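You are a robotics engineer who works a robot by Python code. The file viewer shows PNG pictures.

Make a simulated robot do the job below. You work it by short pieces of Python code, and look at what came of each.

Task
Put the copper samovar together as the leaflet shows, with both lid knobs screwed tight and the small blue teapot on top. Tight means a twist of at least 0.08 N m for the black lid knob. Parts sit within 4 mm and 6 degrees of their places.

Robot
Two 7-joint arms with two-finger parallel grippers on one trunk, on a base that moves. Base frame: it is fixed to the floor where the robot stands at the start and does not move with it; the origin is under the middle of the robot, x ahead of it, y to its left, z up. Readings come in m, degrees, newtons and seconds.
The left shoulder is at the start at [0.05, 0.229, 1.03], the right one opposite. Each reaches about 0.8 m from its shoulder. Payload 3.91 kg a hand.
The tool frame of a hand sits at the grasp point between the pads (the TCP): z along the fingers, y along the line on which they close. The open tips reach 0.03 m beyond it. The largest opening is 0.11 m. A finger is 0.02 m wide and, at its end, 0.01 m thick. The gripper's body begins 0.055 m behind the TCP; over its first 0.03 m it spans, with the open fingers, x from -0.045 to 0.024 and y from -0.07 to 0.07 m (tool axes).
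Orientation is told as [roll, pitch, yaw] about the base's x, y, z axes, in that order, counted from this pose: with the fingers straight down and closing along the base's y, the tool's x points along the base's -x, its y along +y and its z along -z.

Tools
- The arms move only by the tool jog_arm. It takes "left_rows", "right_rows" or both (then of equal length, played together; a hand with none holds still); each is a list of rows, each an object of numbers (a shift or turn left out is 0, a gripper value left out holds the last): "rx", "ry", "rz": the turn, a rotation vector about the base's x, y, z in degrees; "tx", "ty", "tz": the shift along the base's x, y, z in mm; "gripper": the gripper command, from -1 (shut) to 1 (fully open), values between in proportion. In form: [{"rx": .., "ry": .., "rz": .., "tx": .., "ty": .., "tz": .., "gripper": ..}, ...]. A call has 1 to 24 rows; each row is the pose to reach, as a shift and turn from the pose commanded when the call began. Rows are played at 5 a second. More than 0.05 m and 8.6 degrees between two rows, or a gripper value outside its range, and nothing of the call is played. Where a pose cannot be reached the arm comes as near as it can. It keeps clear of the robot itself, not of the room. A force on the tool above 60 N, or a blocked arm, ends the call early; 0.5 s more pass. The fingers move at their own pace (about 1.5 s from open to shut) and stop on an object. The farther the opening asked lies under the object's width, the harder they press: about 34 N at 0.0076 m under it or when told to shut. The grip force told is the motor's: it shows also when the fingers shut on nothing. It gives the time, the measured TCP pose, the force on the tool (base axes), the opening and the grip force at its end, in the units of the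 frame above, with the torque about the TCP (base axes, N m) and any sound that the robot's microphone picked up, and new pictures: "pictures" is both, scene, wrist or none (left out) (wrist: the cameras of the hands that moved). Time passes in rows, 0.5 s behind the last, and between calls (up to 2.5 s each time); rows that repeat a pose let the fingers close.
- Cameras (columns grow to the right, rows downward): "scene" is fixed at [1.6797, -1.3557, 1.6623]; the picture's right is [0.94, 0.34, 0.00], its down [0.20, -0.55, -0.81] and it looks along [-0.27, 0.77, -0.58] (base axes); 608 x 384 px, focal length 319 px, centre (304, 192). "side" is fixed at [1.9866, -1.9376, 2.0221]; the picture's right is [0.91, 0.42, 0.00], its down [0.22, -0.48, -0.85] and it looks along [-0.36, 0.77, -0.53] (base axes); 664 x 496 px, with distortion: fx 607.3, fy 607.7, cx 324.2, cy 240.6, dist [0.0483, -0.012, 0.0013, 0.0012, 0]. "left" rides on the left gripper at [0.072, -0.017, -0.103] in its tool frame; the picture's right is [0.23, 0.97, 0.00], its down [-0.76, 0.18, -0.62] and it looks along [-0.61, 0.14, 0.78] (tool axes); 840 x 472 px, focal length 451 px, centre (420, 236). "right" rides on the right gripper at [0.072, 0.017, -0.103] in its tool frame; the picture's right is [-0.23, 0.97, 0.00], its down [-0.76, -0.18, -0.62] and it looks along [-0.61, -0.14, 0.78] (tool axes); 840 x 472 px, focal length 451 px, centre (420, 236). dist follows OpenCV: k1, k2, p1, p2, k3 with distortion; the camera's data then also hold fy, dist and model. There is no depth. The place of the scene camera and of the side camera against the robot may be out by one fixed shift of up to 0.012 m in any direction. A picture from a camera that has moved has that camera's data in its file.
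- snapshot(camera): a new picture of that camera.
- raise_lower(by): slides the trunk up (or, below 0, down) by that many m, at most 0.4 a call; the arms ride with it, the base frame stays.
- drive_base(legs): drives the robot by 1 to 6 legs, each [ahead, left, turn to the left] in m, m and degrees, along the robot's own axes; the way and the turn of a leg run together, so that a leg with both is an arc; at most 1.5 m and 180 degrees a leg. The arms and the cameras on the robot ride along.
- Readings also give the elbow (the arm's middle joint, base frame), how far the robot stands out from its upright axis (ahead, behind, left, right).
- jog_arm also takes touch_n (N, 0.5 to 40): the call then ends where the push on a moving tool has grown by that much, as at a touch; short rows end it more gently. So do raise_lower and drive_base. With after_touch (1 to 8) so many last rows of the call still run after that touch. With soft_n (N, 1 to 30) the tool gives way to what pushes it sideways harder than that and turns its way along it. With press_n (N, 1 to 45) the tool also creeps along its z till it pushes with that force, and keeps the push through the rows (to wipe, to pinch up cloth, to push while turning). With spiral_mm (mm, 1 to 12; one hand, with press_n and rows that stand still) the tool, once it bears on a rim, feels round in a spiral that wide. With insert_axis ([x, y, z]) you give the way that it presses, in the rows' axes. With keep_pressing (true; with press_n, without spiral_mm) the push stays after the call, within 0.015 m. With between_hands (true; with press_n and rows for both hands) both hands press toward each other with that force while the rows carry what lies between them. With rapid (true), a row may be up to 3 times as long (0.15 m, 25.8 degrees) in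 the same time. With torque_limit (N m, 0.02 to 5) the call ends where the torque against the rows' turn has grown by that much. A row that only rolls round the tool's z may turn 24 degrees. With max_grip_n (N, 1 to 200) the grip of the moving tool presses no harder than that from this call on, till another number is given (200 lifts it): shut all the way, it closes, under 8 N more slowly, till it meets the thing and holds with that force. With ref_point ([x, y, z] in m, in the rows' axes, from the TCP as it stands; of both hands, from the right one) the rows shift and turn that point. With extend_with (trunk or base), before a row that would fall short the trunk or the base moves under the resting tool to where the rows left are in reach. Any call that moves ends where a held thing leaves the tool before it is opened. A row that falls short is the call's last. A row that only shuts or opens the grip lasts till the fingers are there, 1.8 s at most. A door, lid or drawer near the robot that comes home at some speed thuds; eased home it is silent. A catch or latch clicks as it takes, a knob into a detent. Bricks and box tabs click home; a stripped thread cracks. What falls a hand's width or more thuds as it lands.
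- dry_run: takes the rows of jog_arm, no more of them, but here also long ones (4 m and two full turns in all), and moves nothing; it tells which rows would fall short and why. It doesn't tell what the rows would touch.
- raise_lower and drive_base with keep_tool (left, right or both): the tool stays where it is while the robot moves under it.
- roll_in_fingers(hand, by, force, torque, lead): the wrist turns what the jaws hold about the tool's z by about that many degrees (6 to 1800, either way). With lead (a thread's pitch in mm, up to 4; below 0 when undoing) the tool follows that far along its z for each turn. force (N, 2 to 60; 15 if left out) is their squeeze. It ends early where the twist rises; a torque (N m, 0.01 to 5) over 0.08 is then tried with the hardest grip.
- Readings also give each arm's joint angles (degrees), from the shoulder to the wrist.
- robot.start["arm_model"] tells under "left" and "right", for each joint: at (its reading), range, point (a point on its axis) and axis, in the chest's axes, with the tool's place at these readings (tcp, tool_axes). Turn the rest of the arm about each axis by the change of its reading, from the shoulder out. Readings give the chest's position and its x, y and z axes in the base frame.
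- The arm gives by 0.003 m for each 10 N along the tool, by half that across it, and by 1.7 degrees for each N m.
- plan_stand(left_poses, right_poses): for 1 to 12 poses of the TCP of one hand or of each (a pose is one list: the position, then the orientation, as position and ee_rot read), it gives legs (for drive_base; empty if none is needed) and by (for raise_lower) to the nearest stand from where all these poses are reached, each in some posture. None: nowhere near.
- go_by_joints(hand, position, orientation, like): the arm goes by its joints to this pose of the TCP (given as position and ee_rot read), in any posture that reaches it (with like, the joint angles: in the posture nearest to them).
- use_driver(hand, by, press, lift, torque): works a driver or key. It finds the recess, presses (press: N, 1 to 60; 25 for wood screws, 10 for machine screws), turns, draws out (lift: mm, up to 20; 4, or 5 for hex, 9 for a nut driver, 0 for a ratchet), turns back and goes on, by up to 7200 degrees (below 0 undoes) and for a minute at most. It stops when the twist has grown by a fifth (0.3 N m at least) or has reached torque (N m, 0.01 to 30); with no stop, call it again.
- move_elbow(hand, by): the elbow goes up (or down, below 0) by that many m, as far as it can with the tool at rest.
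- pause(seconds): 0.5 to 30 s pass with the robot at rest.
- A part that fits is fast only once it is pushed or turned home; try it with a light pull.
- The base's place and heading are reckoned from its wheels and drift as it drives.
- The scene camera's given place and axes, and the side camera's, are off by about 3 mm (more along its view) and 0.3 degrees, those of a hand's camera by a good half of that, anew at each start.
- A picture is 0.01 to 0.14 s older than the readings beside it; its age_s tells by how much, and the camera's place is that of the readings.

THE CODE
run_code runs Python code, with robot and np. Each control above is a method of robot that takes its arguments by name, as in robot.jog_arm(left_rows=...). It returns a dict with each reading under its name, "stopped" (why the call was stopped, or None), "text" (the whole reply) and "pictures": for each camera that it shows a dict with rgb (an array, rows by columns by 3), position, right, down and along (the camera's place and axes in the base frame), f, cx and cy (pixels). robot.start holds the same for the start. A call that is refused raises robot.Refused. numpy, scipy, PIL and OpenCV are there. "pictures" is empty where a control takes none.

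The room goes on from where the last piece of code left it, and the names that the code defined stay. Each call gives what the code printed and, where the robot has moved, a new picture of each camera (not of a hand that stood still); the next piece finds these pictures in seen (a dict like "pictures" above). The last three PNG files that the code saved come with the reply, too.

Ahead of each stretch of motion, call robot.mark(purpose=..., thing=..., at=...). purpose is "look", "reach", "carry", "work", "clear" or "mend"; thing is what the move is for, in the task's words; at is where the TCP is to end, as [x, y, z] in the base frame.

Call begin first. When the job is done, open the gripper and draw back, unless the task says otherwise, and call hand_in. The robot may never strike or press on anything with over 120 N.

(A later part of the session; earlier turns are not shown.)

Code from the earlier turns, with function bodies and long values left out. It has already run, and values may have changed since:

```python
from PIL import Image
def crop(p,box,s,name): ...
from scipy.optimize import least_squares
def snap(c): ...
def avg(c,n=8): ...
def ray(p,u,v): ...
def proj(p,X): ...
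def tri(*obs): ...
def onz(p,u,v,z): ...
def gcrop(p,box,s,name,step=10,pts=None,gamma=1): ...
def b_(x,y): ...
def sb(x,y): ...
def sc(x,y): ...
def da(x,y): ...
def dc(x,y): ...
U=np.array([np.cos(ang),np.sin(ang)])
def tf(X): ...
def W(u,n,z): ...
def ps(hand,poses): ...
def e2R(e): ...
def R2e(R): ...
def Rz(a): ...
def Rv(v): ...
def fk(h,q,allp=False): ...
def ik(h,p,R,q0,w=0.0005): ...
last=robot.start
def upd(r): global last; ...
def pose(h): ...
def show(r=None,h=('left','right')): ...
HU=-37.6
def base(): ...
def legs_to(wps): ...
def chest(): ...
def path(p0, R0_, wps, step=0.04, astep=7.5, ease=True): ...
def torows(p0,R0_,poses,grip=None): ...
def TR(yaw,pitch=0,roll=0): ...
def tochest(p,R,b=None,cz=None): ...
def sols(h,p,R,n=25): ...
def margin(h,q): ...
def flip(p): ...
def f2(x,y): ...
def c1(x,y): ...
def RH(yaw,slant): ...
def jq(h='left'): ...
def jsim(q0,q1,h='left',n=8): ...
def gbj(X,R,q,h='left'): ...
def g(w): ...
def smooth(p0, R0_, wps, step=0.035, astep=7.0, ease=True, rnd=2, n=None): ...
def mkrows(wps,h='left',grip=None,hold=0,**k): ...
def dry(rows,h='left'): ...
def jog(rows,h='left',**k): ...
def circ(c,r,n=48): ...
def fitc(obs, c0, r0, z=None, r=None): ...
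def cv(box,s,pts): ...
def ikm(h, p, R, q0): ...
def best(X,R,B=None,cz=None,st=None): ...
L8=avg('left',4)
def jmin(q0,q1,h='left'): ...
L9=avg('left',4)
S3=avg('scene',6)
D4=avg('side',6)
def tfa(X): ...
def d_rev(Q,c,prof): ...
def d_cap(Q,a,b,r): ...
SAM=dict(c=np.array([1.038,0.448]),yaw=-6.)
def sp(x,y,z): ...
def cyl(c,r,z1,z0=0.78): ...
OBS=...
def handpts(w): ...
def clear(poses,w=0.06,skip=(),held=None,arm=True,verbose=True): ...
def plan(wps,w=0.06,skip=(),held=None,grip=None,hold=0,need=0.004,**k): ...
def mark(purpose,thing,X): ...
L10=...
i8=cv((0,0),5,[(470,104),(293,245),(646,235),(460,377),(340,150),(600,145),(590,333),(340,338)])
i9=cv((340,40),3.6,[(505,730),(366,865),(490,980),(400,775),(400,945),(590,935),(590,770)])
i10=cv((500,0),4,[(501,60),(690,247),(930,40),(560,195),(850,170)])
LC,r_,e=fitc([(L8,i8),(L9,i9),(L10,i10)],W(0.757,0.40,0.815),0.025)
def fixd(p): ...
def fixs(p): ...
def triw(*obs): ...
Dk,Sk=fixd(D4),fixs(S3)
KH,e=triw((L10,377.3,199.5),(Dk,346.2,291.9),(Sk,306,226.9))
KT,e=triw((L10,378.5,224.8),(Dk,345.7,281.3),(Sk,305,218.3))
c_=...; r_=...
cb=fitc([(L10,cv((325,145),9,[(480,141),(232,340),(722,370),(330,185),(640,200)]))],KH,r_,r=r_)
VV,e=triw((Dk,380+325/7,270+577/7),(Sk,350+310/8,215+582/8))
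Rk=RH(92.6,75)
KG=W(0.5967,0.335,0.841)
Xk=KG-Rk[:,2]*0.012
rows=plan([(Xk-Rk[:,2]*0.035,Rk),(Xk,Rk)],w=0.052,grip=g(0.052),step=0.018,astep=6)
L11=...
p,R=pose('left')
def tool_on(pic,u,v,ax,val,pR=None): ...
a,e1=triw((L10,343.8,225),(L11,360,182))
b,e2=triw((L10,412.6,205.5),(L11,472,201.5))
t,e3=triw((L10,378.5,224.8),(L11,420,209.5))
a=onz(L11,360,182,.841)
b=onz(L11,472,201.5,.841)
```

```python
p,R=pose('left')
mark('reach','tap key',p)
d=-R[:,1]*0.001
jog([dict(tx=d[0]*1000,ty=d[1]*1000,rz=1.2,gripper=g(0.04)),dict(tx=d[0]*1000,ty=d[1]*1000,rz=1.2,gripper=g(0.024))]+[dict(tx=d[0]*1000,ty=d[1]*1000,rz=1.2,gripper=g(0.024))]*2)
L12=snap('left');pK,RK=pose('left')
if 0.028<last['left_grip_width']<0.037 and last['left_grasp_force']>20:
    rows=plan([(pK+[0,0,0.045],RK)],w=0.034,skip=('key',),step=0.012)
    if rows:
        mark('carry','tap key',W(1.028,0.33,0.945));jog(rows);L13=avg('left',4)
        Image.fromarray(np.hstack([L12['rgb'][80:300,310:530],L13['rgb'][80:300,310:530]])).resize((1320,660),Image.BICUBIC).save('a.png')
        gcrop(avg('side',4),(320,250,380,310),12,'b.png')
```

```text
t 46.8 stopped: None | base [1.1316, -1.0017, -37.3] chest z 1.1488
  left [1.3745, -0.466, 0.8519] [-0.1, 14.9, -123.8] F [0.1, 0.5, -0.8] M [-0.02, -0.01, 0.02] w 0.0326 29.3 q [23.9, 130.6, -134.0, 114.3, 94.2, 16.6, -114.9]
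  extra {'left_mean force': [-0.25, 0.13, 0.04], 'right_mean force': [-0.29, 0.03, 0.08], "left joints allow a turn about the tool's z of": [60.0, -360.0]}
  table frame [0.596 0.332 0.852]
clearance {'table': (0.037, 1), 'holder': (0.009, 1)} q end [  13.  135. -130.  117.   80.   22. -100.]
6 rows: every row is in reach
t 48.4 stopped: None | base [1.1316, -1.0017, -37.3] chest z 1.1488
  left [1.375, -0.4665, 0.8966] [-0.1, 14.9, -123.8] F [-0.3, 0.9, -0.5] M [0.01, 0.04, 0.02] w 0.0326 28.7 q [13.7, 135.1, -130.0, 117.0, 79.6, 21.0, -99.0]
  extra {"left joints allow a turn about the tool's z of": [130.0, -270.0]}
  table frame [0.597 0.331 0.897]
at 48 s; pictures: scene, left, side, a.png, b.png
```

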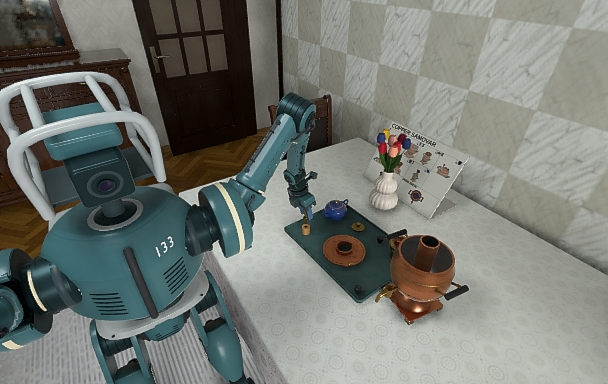

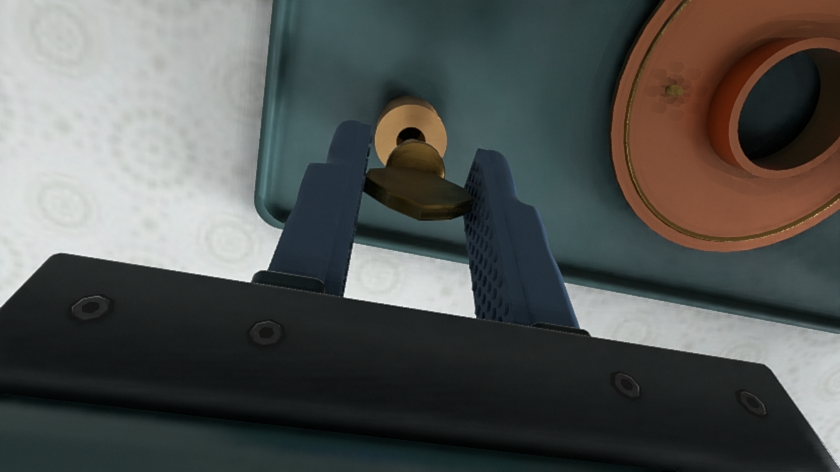

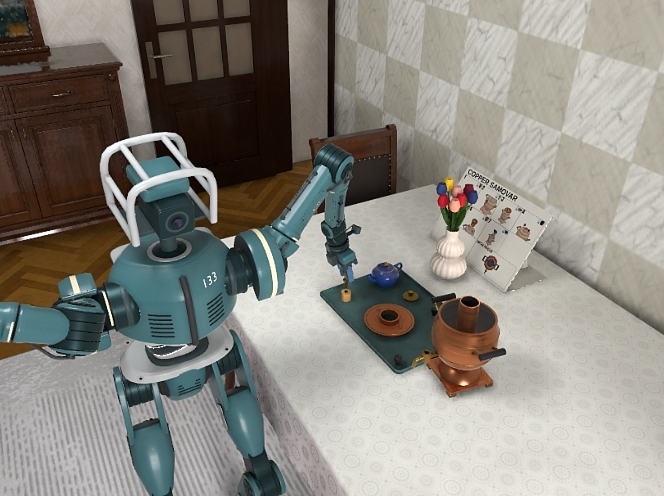

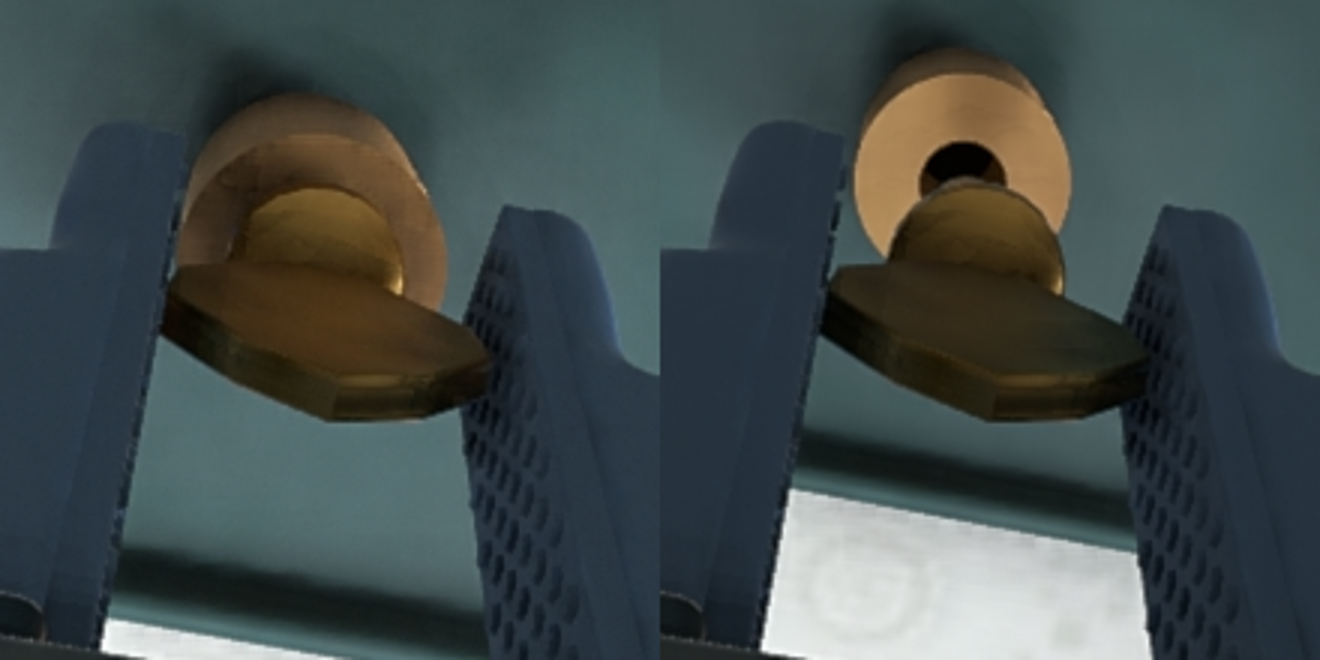

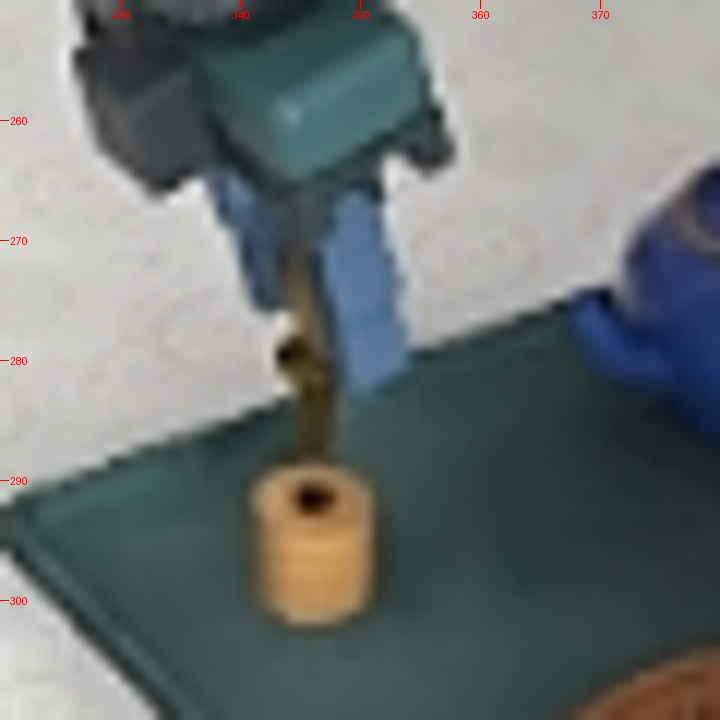

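```python
OBS.pop('key')
keyT=RK.T@(W(0.5965,0.335,0.813)-pK)       # collar's underside, in the tool frame
keyAx=RK.T@np.array([0,0,1.])
heldK=np.array([keyT-keyAx*0.027+d for d in ([.006,0,0],[-.006,0,0],[0,.006,0],[0,-.006,0])])
Ri=Rz(-6-3.8)@RK
Xh=W(1.024,0.308,0.995)
p,R=pose('left')
wps=[(W(0.70,0.385,0.935),RH(90,86)),(W(0.83,0.37,0.97),RH(88,90)),(W(0.94,0.315,0.99),RH(85,84)),(Xh,Ri)]
q=jq()
for P_,R_ in smooth(p,R,wps,step=0.035):
    q,e,a=ik('left',*tochest(P_,R_),q);print(np.round(q),end=' ')
rows=plan(wps,w=0.034,held=heldK,step=0.033,need=0.012)
```

```text
[   8.  134. -126.  117.   75.   23.  -92.] [  -2.  133. -119.  115.   69.   27.  -80.] [ -12.  133. -111.  113.   62.   32.  -68.] [ -19.  134. -104.  110.   57.   37.  -59.] [-25. 137. -99. 109.  54.  40. -52.] [-29. 140. -94. 110.  52.  42. -46.] [-33. 144. -90. 110.  51.  44. -42.] [ -2. 145. -84. 111.  -2.  33.   5.] [  7. 145. -78. 112. -23.  36.  26.] [ 10. 145. -72. 114. -34.  37.  39.] [ 10. 145. -66. 117. -41.  38.  50.] [  8. 145. -60. 118. -45.  38.  58.] [  4. 145. -53. 118. -49.  37.  66.] [ -1. 145. -46. 117. -52.  37.  74.] [ -5. 145. -41. 116. -55.  37.  79.] [ -7. 145. -39. 115. -57.  37.  82.] clearance {'body': (0.032, 16), 'tap': (0.027, 17), 'holder': (0.018, 1)} q end [ -7. 145. -39. 115. -57.  37.  82.]
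17 rows: every row is in reach
at 48 s; pictures: scene, side
```

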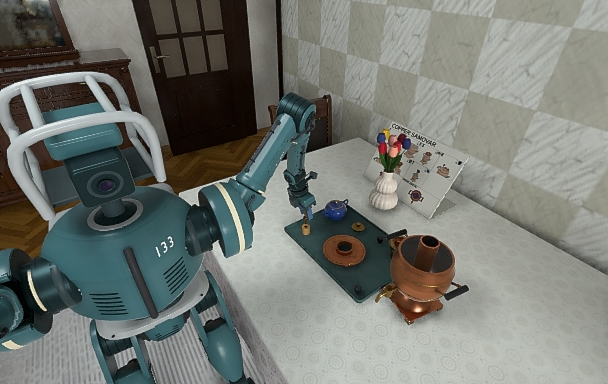

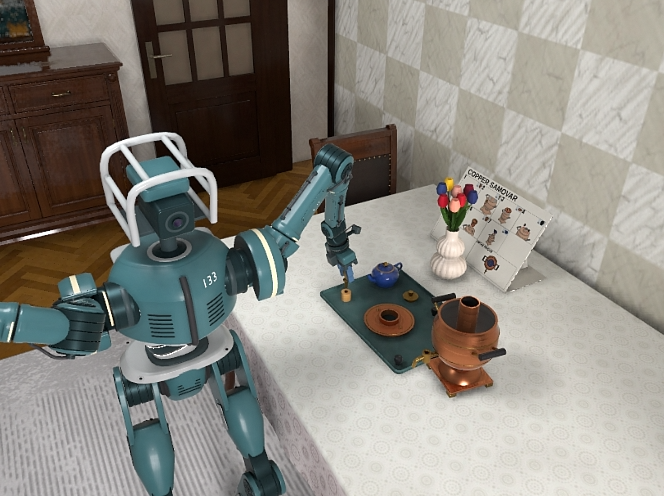

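```python
rows=plan(wps,w=0.034,held=heldK,n=21,need=0.012)
if rows:
    mark('carry','tap key',W(1.028,0.33,0.945));jog(rows);L14=avg('left',4)
    gcrop(L14,(320,30,520,240),5,'a.png',step=20)
```

```text
clearance {'body': (0.032, 20), 'tap': (0.027, 21), 'holder': (0.017, 1)} q end [ -7. 145. -39. 115. -57.  37.  82.]
21 rows: every row is in reach
t 53.1 stopped: None | base [1.1316, -1.0017, -37.3] chest z 1.1492
  left [1.6982, -0.746, 0.9943] [0.1, 14.7, -133.7] F [-0.2, 0.1, -0.6] M [0.0, 0.0, 0.01] w 0.0326 29.2 q [-6.6, 144.8, -38.9, 114.8, -56.4, 37.0, 81.2]
  extra {"left joints allow a turn about the tool's z of": [260.0, -90.0]}
  table frame [1.023 0.307 0.994]
at 53 s; pictures: scene, left, side, a.png
```

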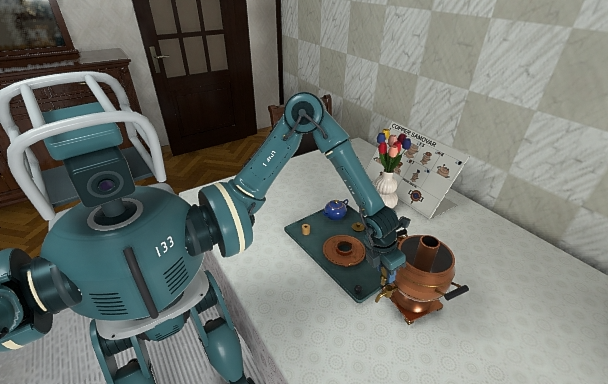

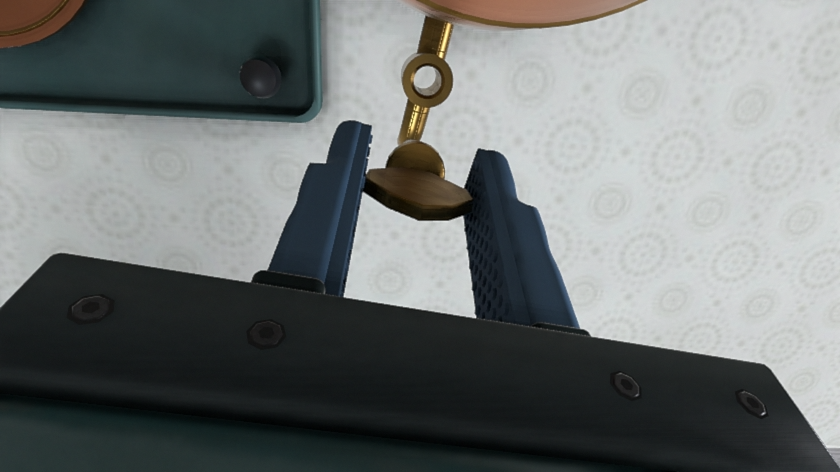

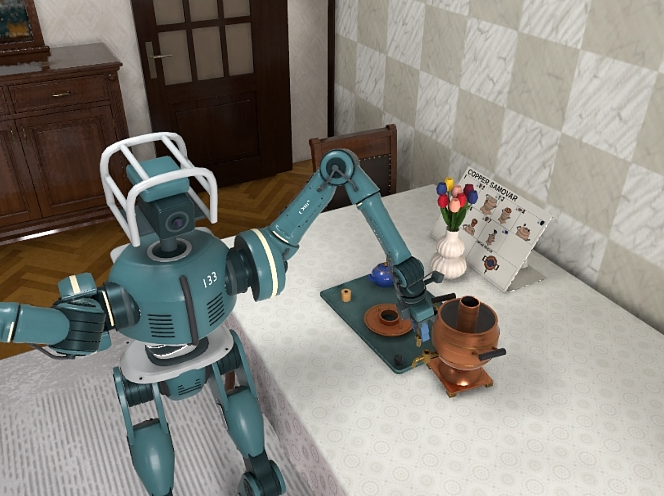

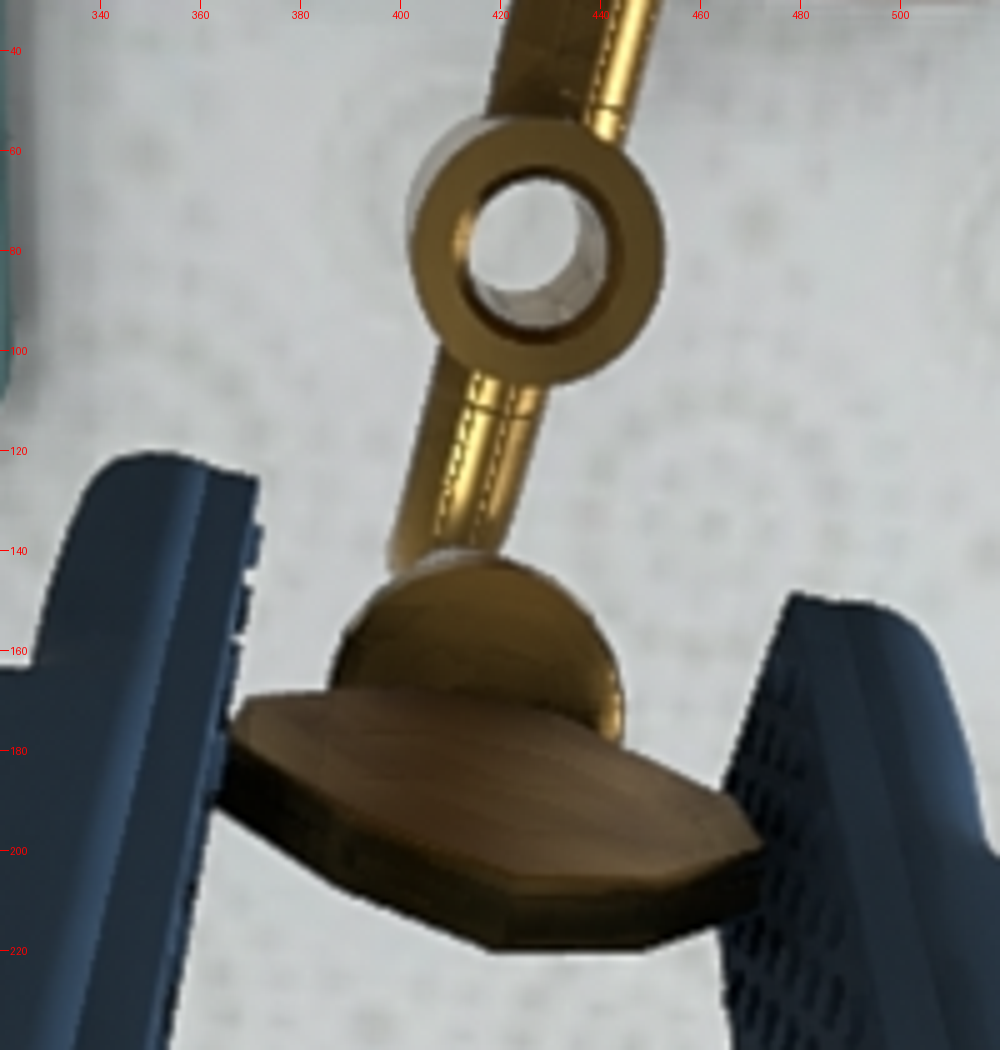

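```python
o14=cv((320,30),5,[(545,115),(412,255),(665,255),(535,387),(450,155),(630,155),(630,345),(445,345)])
print(fitc([(L14,o14)],W(1.028,.335,.905),0.0111,r=0.0111))
V,rv,e=fitc([(L14,o14)],W(1.028,.335,.905),0.0111,z=0.905);print(tfa(V),rv,e)
a=onz(L14,438.5,22,.891);b=onz(L14,412,133,.889);print('tap heading',np.degrees(np.arctan2(*(a-b)[[1,0]]))-HU-90)
h13=cv((310-220,80),3,[(962,73),(854,175),(1072,178),(885,110),(1040,108),(880,245)])
H13,r13,e=fitc([(L13,h13)],KH,0.016,z=0.813);print('holder by L13',tfa(H13),r13,e)
h12=cv((310,80),3,[(315,134),(447,255),(230,163),(400,165)])
H12,r12,e=fitc([(L12,h12)],KH,0.016,z=0.813,r=0.0162);print('holder by L12',tfa(H12),r12,e)
c14=cv((320,30),5,[(480,557),(331,685),(624,720),(380,595),(580,605)])
p,R=pose('left');zc=(p+R@keyT)[2]+0.003
C14,rc,e=fitc([(L14,c14)],p+R@keyT,0.0103,z=zc);print('collar now',tfa(C14),rc,e,'model',tfa(p+R@keyT))
print('k2',tfa(onz(L14,261,77.5,.812)),'tray',tfa(onz(L14,320,60,.795)),tfa(onz(L14,150,115,.795)))
```

```text
(array([ 1.7203, -0.727 ,  0.9074]), 0.0111, np.float64(0.15241954168802144))
[[1.0294 0.3355 0.905 ]] 0.011231410395217346 0.15241954185757
tap heading -7.24952640468149
holder by L13 [[0.5954 0.3353 0.813 ]] 0.015888996045759118 0.49143830663626026
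holder by L12 [[0.5961 0.3336 0.813 ]] 0.0162 0.10741361686620049
collar now [[1.0241 0.3094 0.9584]] 0.010397241273812842 0.37009215612674584 model [[1.0245 0.3104 0.9554]]
k2 [[0.9342 0.3186 0.812 ]] tray [[0.9675 0.3316 0.795 ]] [[0.8569 0.2849 0.795 ]]
at 53 s; pictures: none, as the robot has not moved
```

```python
SAM.update(yaw=-7.2,c=tfa(V)[0,:2]+Rz(-7.2)[:2,:2]@[0,.113])
p,R=pose('left');kt=R.T@(np.r_[C14[:2]*.6+(p+R@keyT)[:2]*.4,(p+R@keyT)[2]]-p)
Ri=Rz(-1.1)@R;Xin=V-Ri@kt
rows=plan([(Xin+[0,0,0.042],Ri),(Xin+[0,0,0.034],Ri)],w=0.034,held=heldK,skip=('tap',),step=0.012,hold=1)
if rows:
    mark('carry','tap key',Xin);jog(rows);print('aim',tfa(Xin),'now',tfa(pose('left')[0]))
    L15=snap('left')
    p,R=pose('left');e=(Xin-p)*1000;print(e)
    n=10
    rows=[dict(tx=float(e[0]),ty=float(e[1]),tz=float((e[2]-2)*(i+1)/n)) for i in range(n)]
    jog(rows,touch_n=3.0)
    gcrop(L15,(320,60,520,240),5,'a.png',step=20);gcrop(avg('side',4),(400,310,460,375),14,'b.png')
```

```text
clearance {'body': (0.009, 5)} q end [ -9. 141. -40. 110. -58.  36.  78.]
6 rows: every row is in reach
t 54.5 stopped: None | base [1.1316, -1.0017, -37.3] chest z 1.1519
  left [1.7182, -0.7263, 0.9802] [0.2, 15.0, -134.6] F [-1.5, -0.8, -0.9] M [0.03, -0.02, 0.03] w 0.0326 29.6 q [-2.7, 134.9, -38.7, 110.0, -67.1, 42.4, 83.7]
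  extra {"left joints allow a turn about the tool's z of": [260.0, -100.0]}
  table frame [1.027 0.335 0.98 ]
aim [[1.0284 0.3329 0.9439]] now [[1.0272 0.335  0.9802]]
[ -0.2537  -2.4474 -36.2908]
t 57.5 stopped: None | base [1.1316, -1.0017, -37.3] chest z 1.1519
  left [1.7182, -0.7306, 0.9399] [0.1, 15.1, -134.8] F [-1.3, 1.2, -0.8] M [0.05, 0.02, -0.01] w 0.0326 29.2 q [-9.3, 132.3, -37.5, 109.9, -72.0, 37.4, 89.2]
  extra {"left joints allow a turn about the tool's z of": [260.0, -100.0]}
  table frame [1.03  0.332 0.94 ]
at 57 s; pictures: scene, left, side, a.png, b.png
```

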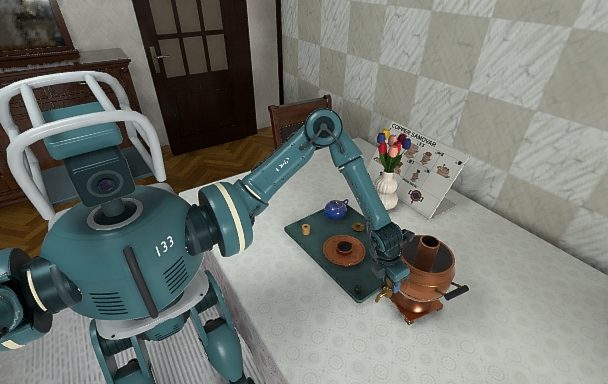

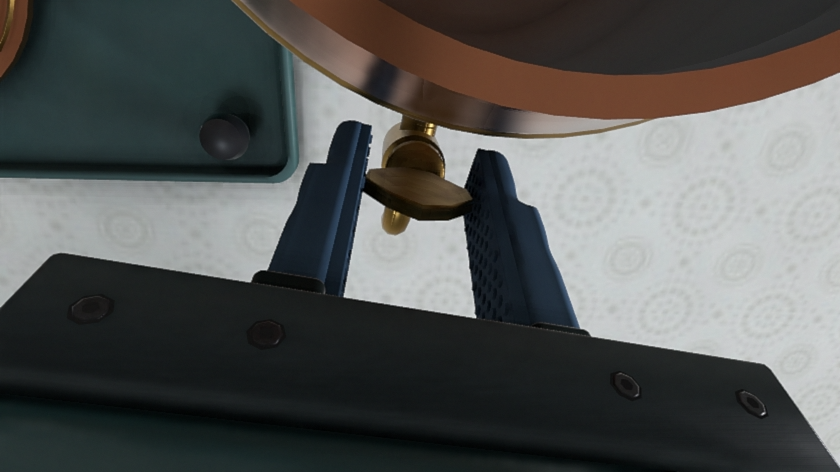

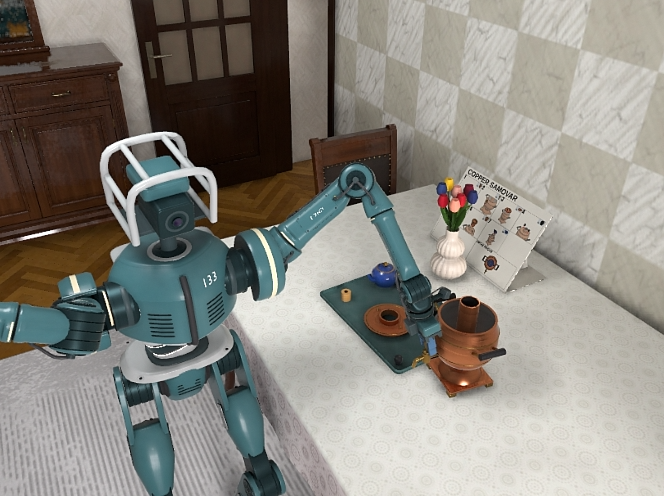

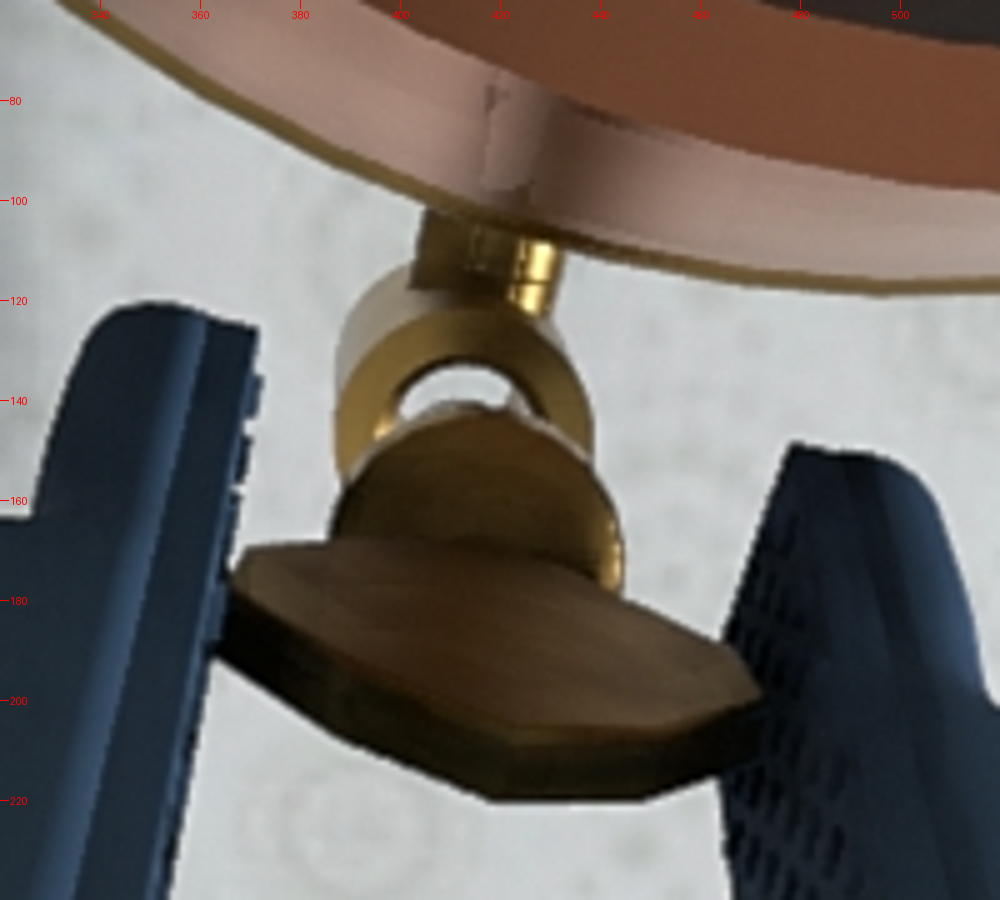

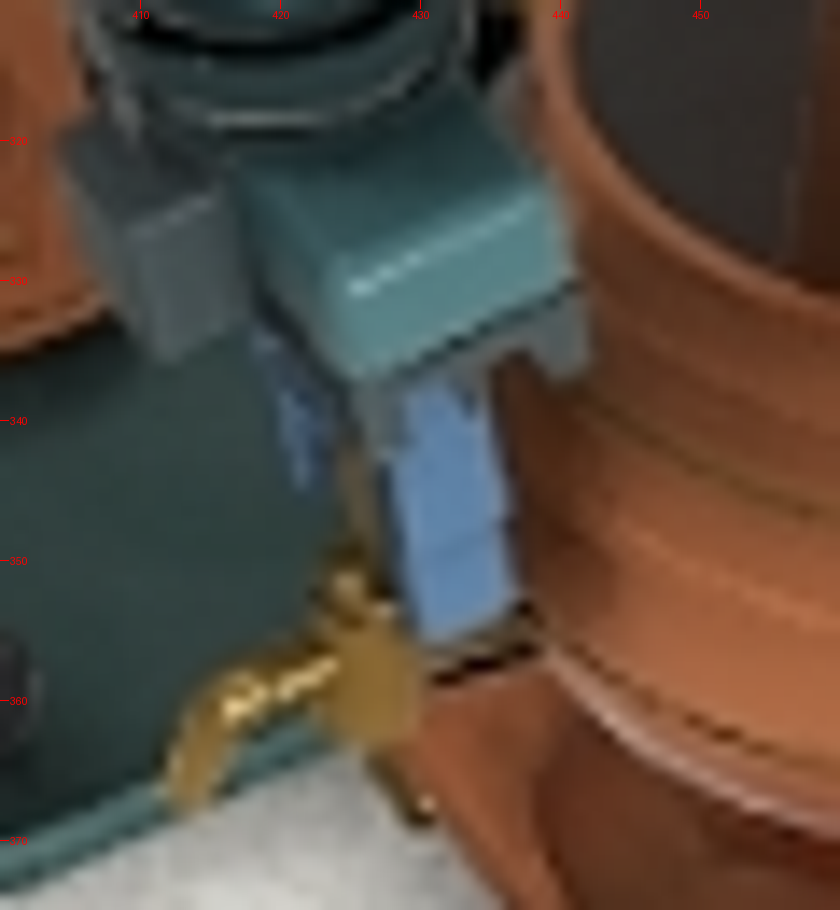

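```python
mark('work','tap key',pose('left')[0]-[0,0,0.003])
jog([dict(tz=-1.0*(i+1)) for i in range(9)],touch_n=5.0)
print(last['text'][:200]);L16=avg('left',4);gcrop(L16,(340,100,500,240),6,'a.png',step=20)
```

```text
t 59.1 stopped: stopped in row 6 (left hand): the force on the tool changed by as much as was asked; the commanded pose now lies on the row's line, as far along as the tool got | base [1.1316, -1.0017, -37.3] chest z 1.1518
  left [1.7187, -0.7294, 0.9394] [-0.2, 15.3, -134.8] F [-1.0, 2.6, -1.2] M [0.11, 0.06, -0.03] w 0.0326 29.5 q [-10.1, 132.3, -37.1, 109.8, -72.4, 37.3, 89.9]
  extra {"left joints allow a turn about the tool's z of": [260.0, -100.0], 'stopped in row 6 (left hand)': "the force on the tool changed by as much as was asked; the commanded pose now lies on the row's line, as far along as the tool got"}
  table frame [1.029 0.333 0.939]
time_s: 59.1
left_position: [1.7187, -0.7294, 0.9394]
left_ee_rot: [-0.2, 15.3, -134.8]
left_force: [-1.0, 2.6, -1.2]
left_moment: [0.11, 0.06, -0.03]
left_grip_width: 0.0326
left_grasp_force: 29.5
le
at 59 s; pictures: scene, side, a.png
```

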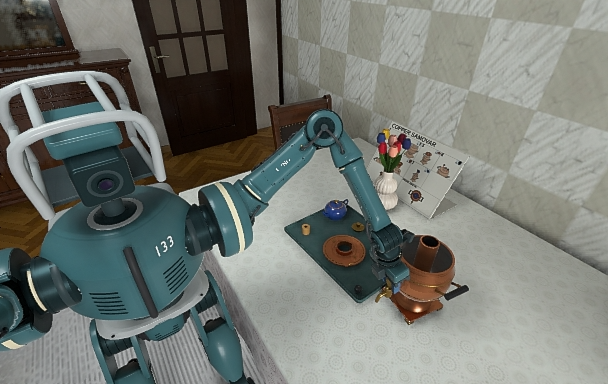

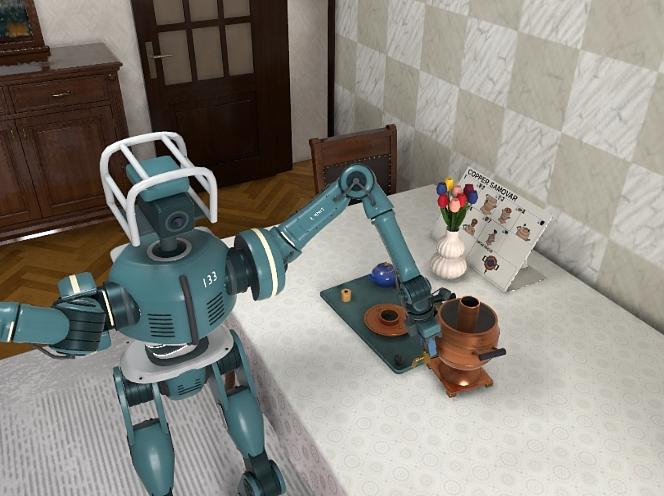

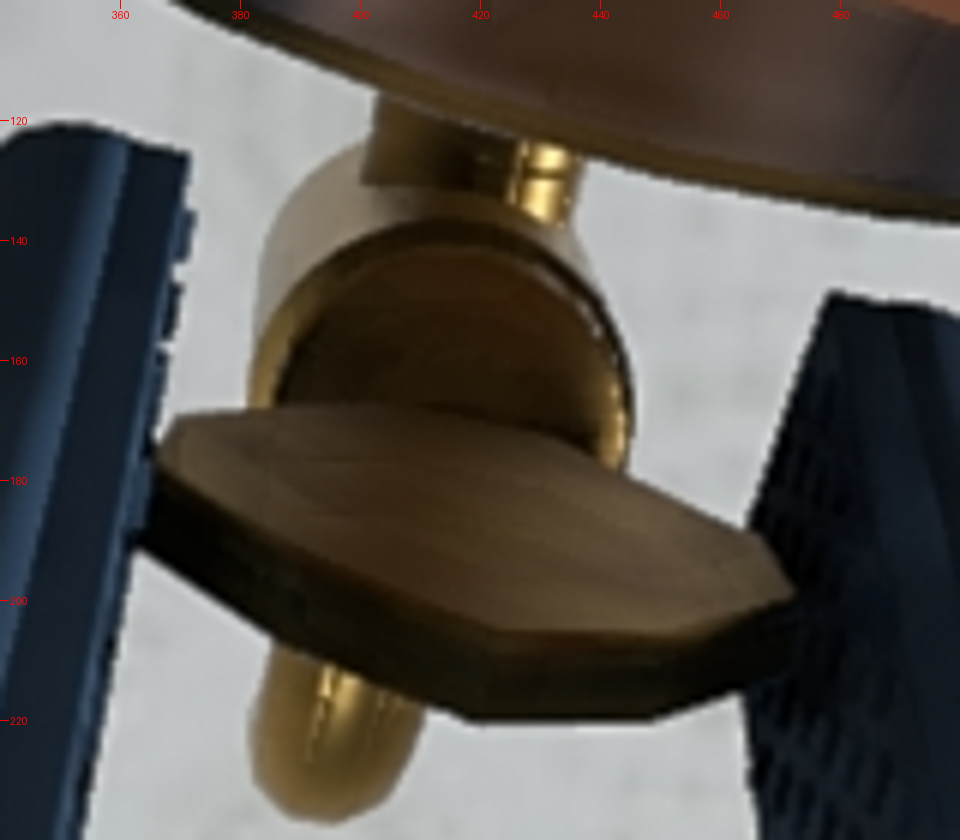

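```python
o16=cv((340,100),6,[(450,219),(250,385),(634,410),(310,275),(570,268),(610,330)])
o15=cv((320,60),5,[(465,305),(335,430),(595,440),(380,340),(560,350)])
print('valve',[ (tfa(a),b,c) for a,b,c in [fitc([(L14,o14),(L15,o15),(L16,o16)],V,0.0111),fitc([(L16,o16)],V,0.0111,r=0.0111),fitc([(L15,o15)],V,0.0111,r=0.0111)]])
c10=cv((325,145),9,[(480,324),(303,500),(655,460),(350,380),(610,380)]);c11=cv((300,80),4.5,[(510,268),(382,370),(643,410),(420,300),(600,305)])
a,b,c=fitc([(L10,c10),(L11,c11)],KH,0.01);print('collar in holder',tfa(a),b,c)
c16=cv((340,100),6,[(460,247),(274,400),(628,440),(320,305),(570,300)])
a,b,c=fitc([(L16,c16)],V,0.01,r=0.0102);print('collar now',tfa(a),b,c)
h11=cv((300,80),4.5,[(505,183),(294,385),(703,385),(370,225),(640,245)]);h10=cv((325,145),9,[(470,224),(196,490),(742,450),(300,295),(650,290),(600,722),(215,590)])
a,b,c=fitc([(L10,h10),(L11,h11),(L13,h13)],KH,0.016);print('holder',tfa(a),b,c)
gcrop(avg('scene',8),(365,255,410,305),18,'a.png',step=5,gamma=.8)
```

```text
valve [(array([[1.0298, 0.3347, 0.8948]]), np.float64(0.011833054647499836), np.float64(0.9528166609454278)), (array([[1.0291, 0.3372, 0.9047]]), 0.0111, np.float64(0.3534693270994664)), (array([[1.0286, 0.3379, 0.9043]]), 0.0111, np.float64(0.20474308758560583))]
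collar in holder [[0.5967 0.3341 0.8107]] 0.010664881025686225 0.2611600563694402
collar now [[1.0296 0.337  0.9069]] 0.0102 0.34009172349899847
holder [[0.5959 0.3339 0.8073]] 0.01654415688513232 0.6329604148306005
at 59 s; pictures: a.png
```

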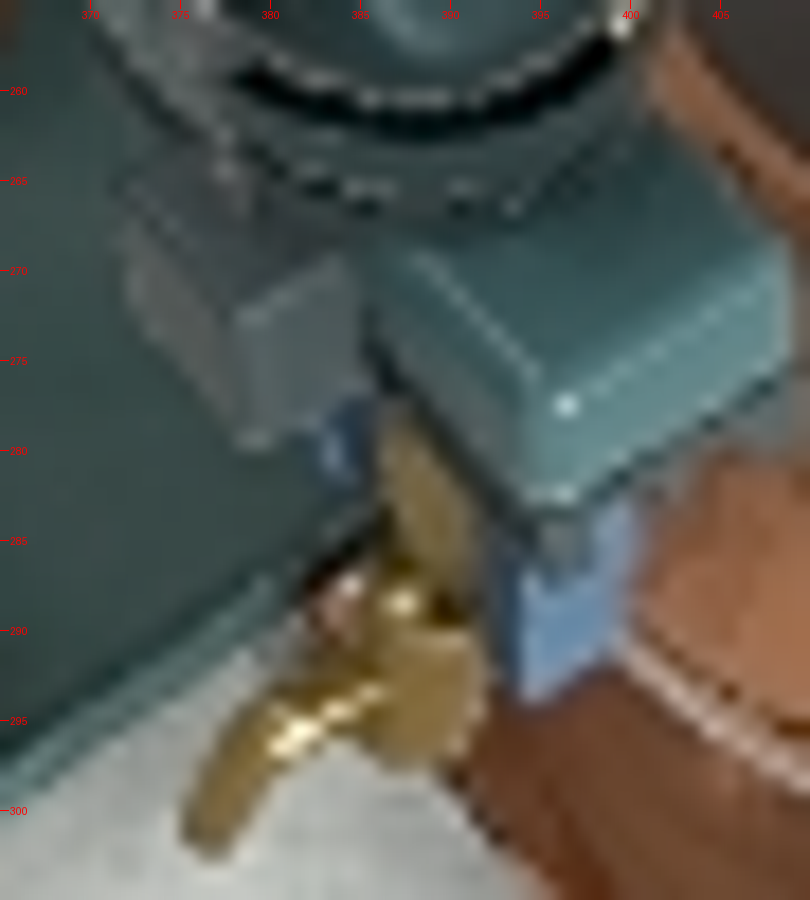

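```python
OBS['keyin']=lambda Q:np.minimum(d_cap(Q,sp(-.012,-.113,.932),sp(.012,-.113,.932),.005),d_cap(Q,sp(0,-.113,.91),sp(0,-.113,.942),.005))
OBS['k2']=cyl((.934,.319),.012,.812)
p,R=pose('left')
mark('clear','tap key',W(1.02,0.295,0.965))
jog([dict(gripper=g(0.05))])
L17=avg('left',2)
p,R=pose('left')
RL=RH(52,90)
wps=[(W(1.025,0.298,0.96),R),(W(0.95,0.285,0.965),RH(75,82)),(W(0.83,0.35,0.92),RH(58,90)),(W(0.7635,0.396,0.885),RL)]
rows=plan(wps,w=0.052,step=0.028,need=0.002)
if rows:
    for i,r_ in enumerate(rows): r_['gripper']=g(0.05 if i<4 else 0.082)
    mark('reach','lid',W(0.7635,0.396,0.83));jog(rows);L18=avg('left',4)
    gcrop(avg('side',6),(400,310,460,375),14,'b.png');gcrop(L17,(340,100,500,240),6,'a.png',step=20)
```

```text
t 60.3 stopped: None | base [1.1316, -1.0017, -37.3] chest z 1.1519
  left [1.7194, -0.7314, 0.9382] [0.3, 15.0, -134.6] F [0.1, 0.9, 0.6] M [-0.02, -0.03, -0.03] w 0.0499 0.0 q [-9.8, 132.1, -37.3, 109.8, -72.4, 36.9, 89.8]
  extra {'left_mean force': [0.13, 0.6, 0.15], 'right_mean force': [0.02, 0.19, 0.08], "left joints allow a turn about the tool's z of": [260.0, -100.0]}
  table frame [1.031 0.332 0.938]
clearance {'body': (0.02, 1), 'handles': (0.038, 10), 'tap': (0.016, 1), 'keyin': (0.009, 1)} q end [  44.  133. -102.  102.  -59.   42.    3.]
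15 rows: every row is in reach
t 63.8 stopped: None | base [1.1316, -1.0017, -37.3] chest z 1.1519
  left [1.546, -0.5159, 0.8851] [0.0, -0.1, -165.4] F [-0.6, 1.1, 0.5] M [0.02, 0.02, 0.0] w 0.0819 0.0 q [44.9, 133.3, -101.7, 101.7, -59.5, 42.9, 3.3]
  extra {"left joints allow a turn about the tool's z of": [180.0, -260.0]}
  table frame [0.762 0.397 0.885]
at 64 s; pictures: scene, left, side, b.png, a.png
```

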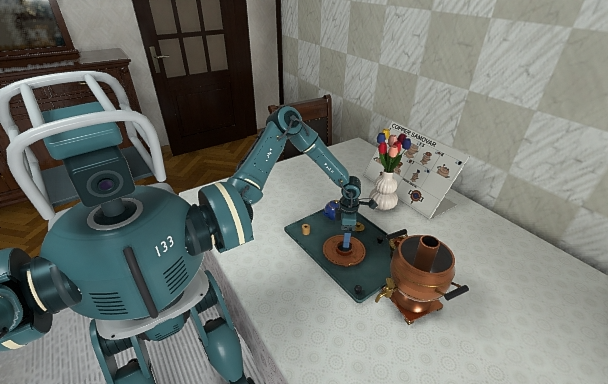

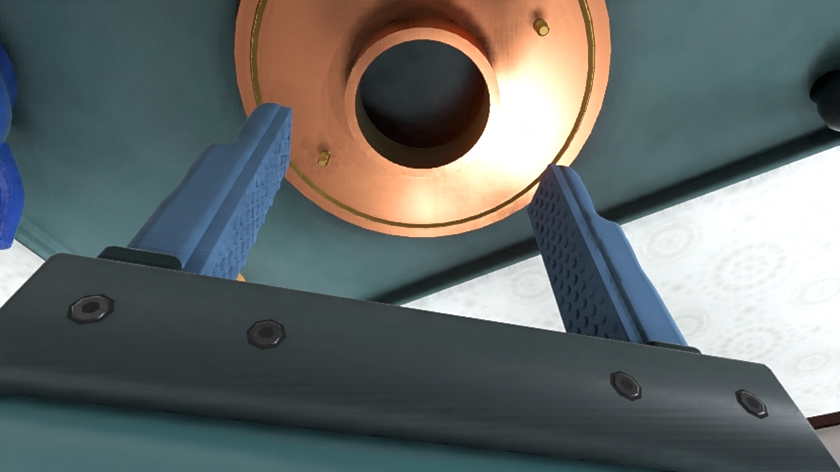

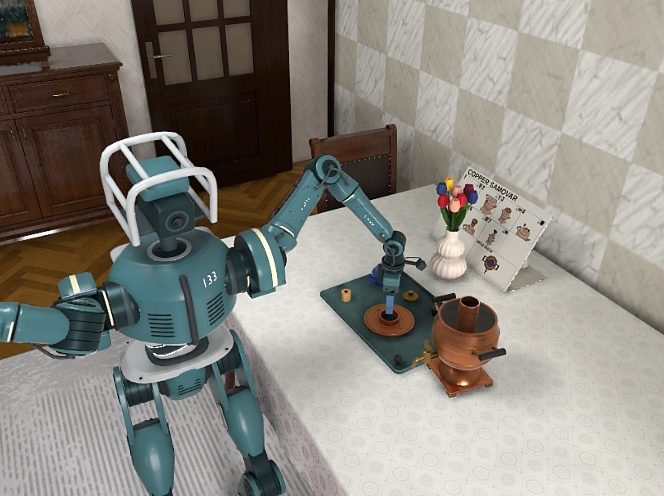

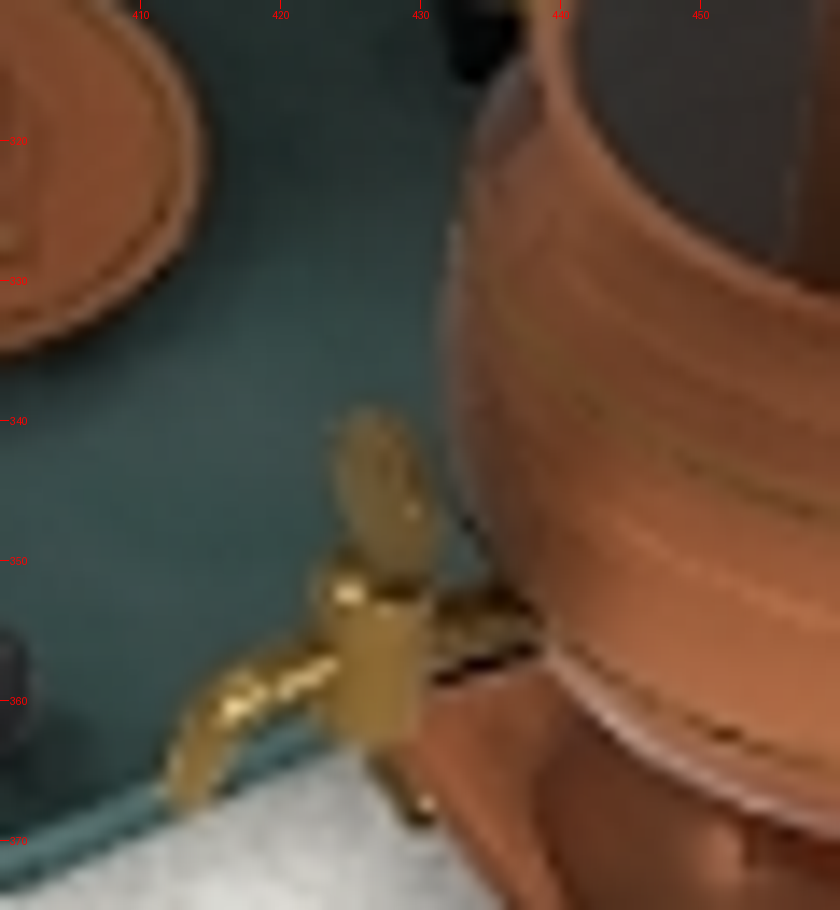

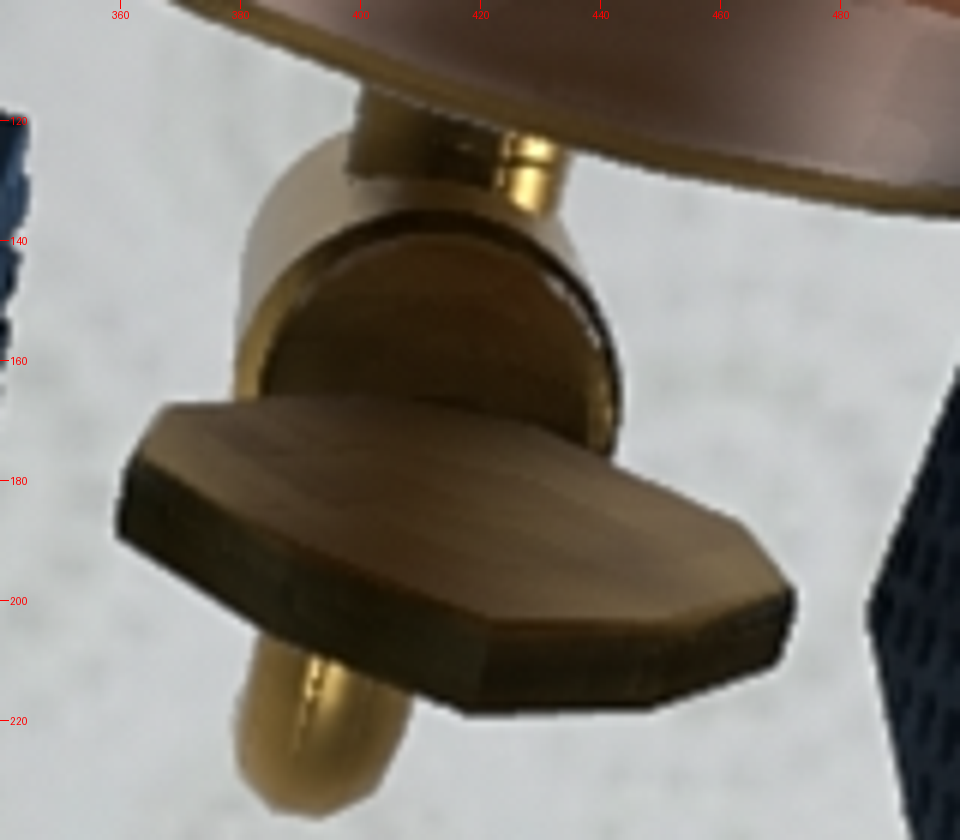

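```python
from scipy.ndimage import map_coordinates,gaussian_filter
def edges(p,c,r,win=4,arc=None,n=72,thr=6):
    im=gaussian_filter(p['rgb'].astype(float),(0.7,0.7,0));out=[]
    A=np.atleast_2d(proj(p,circ(c,r,n)));Bq=np.atleast_2d(proj(p,circ(c,r*1.001,n)));Tn=np.roll(A,-1,0)-np.roll(A,1,0)
    for i,(a,b,t) in enumerate(zip(A,Bq,Tn)):
        if not(win+2<a[0]<im.shape[1]-win-2 and win+2<a[1]<im.shape[0]-win-2): continue
        if arc is not None and not arc(a): continue
        nn=np.array([t[1],-t[0]])/np.linalg.norm(t);s=np.arange(-win-.5,win+.51,.25);Q=a+s[:,None]*nn-0.5
        v=np.stack([map_coordinates(im[...,k],[Q[:,1],Q[:,0]],order=1) for k in range(3)],1)
        gr=np.linalg.norm(v[4:]-v[:-4],axis=1);k=np.argmax(gr)
        if gr[k]>thr and 0<k<len(gr)-1: out.append(tuple(a+s[k+2]*nn))
    return out
def overlay(p,box,s,name,circs=(),pts=None,gamma=1):
    Q=[np.atleast_2d(proj(p,circ(c,r,40))) for c,r in circs]
    if pts is not None: Q.append(np.atleast_2d(proj(p,np.array(pts))))
    gcrop(p,box,s,name,step=20,pts=np.vstack(Q),gamma=gamma)
def zat(p,u,v,X):
    o,d=ray(p,u,v);t=(X[:2]-o[:2])@d[:2]/(d[:2]@d[:2]);return (o+d*t)[2]
print('key tip z',zat(fixd(D4),426.5,339.5,V),'vs in holder',zat(fixd(D4),345.7,281.3,KH))
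e18=edges(L18,LC,0.027,win=6);LC2,r_,e=fitc([(L18,e18)],LC,0.027,z=0.813);print(tfa(LC2),r_,e,len(e18))
a,r_,e=fitc([(L18,e18),(L8,i8),(L9,i9),(L10,i10)],LC,0.027);print('all',tfa(a),r_,e)
a=onz(L18,326,160,.805);b=onz(L18,543.5,28,.805);print(tfa(a),tfa(b),np.degrees(np.arctan2(*(b-a)[[1,0]]))-HU)
overlay(L18,(220,0,630,250),3.2,'a.png',[(LC2,r_),(LC2,.0315),(np.r_[LC2[:2],.796],.079)])
```

```text
key tip z 0.9476143093809699 vs in holder 0.8545703012079975
[[0.764  0.3971 0.813 ]] 0.02717848771471093 0.21339060562856896 72
all [[0.7638 0.3966 0.812 ]] 0.02734905178500122 0.7374141206889355
[[0.7128 0.3906 0.805 ]] [[0.8176 0.4045 0.805 ]] 7.588421399733939
at 64 s; pictures: a.png
```

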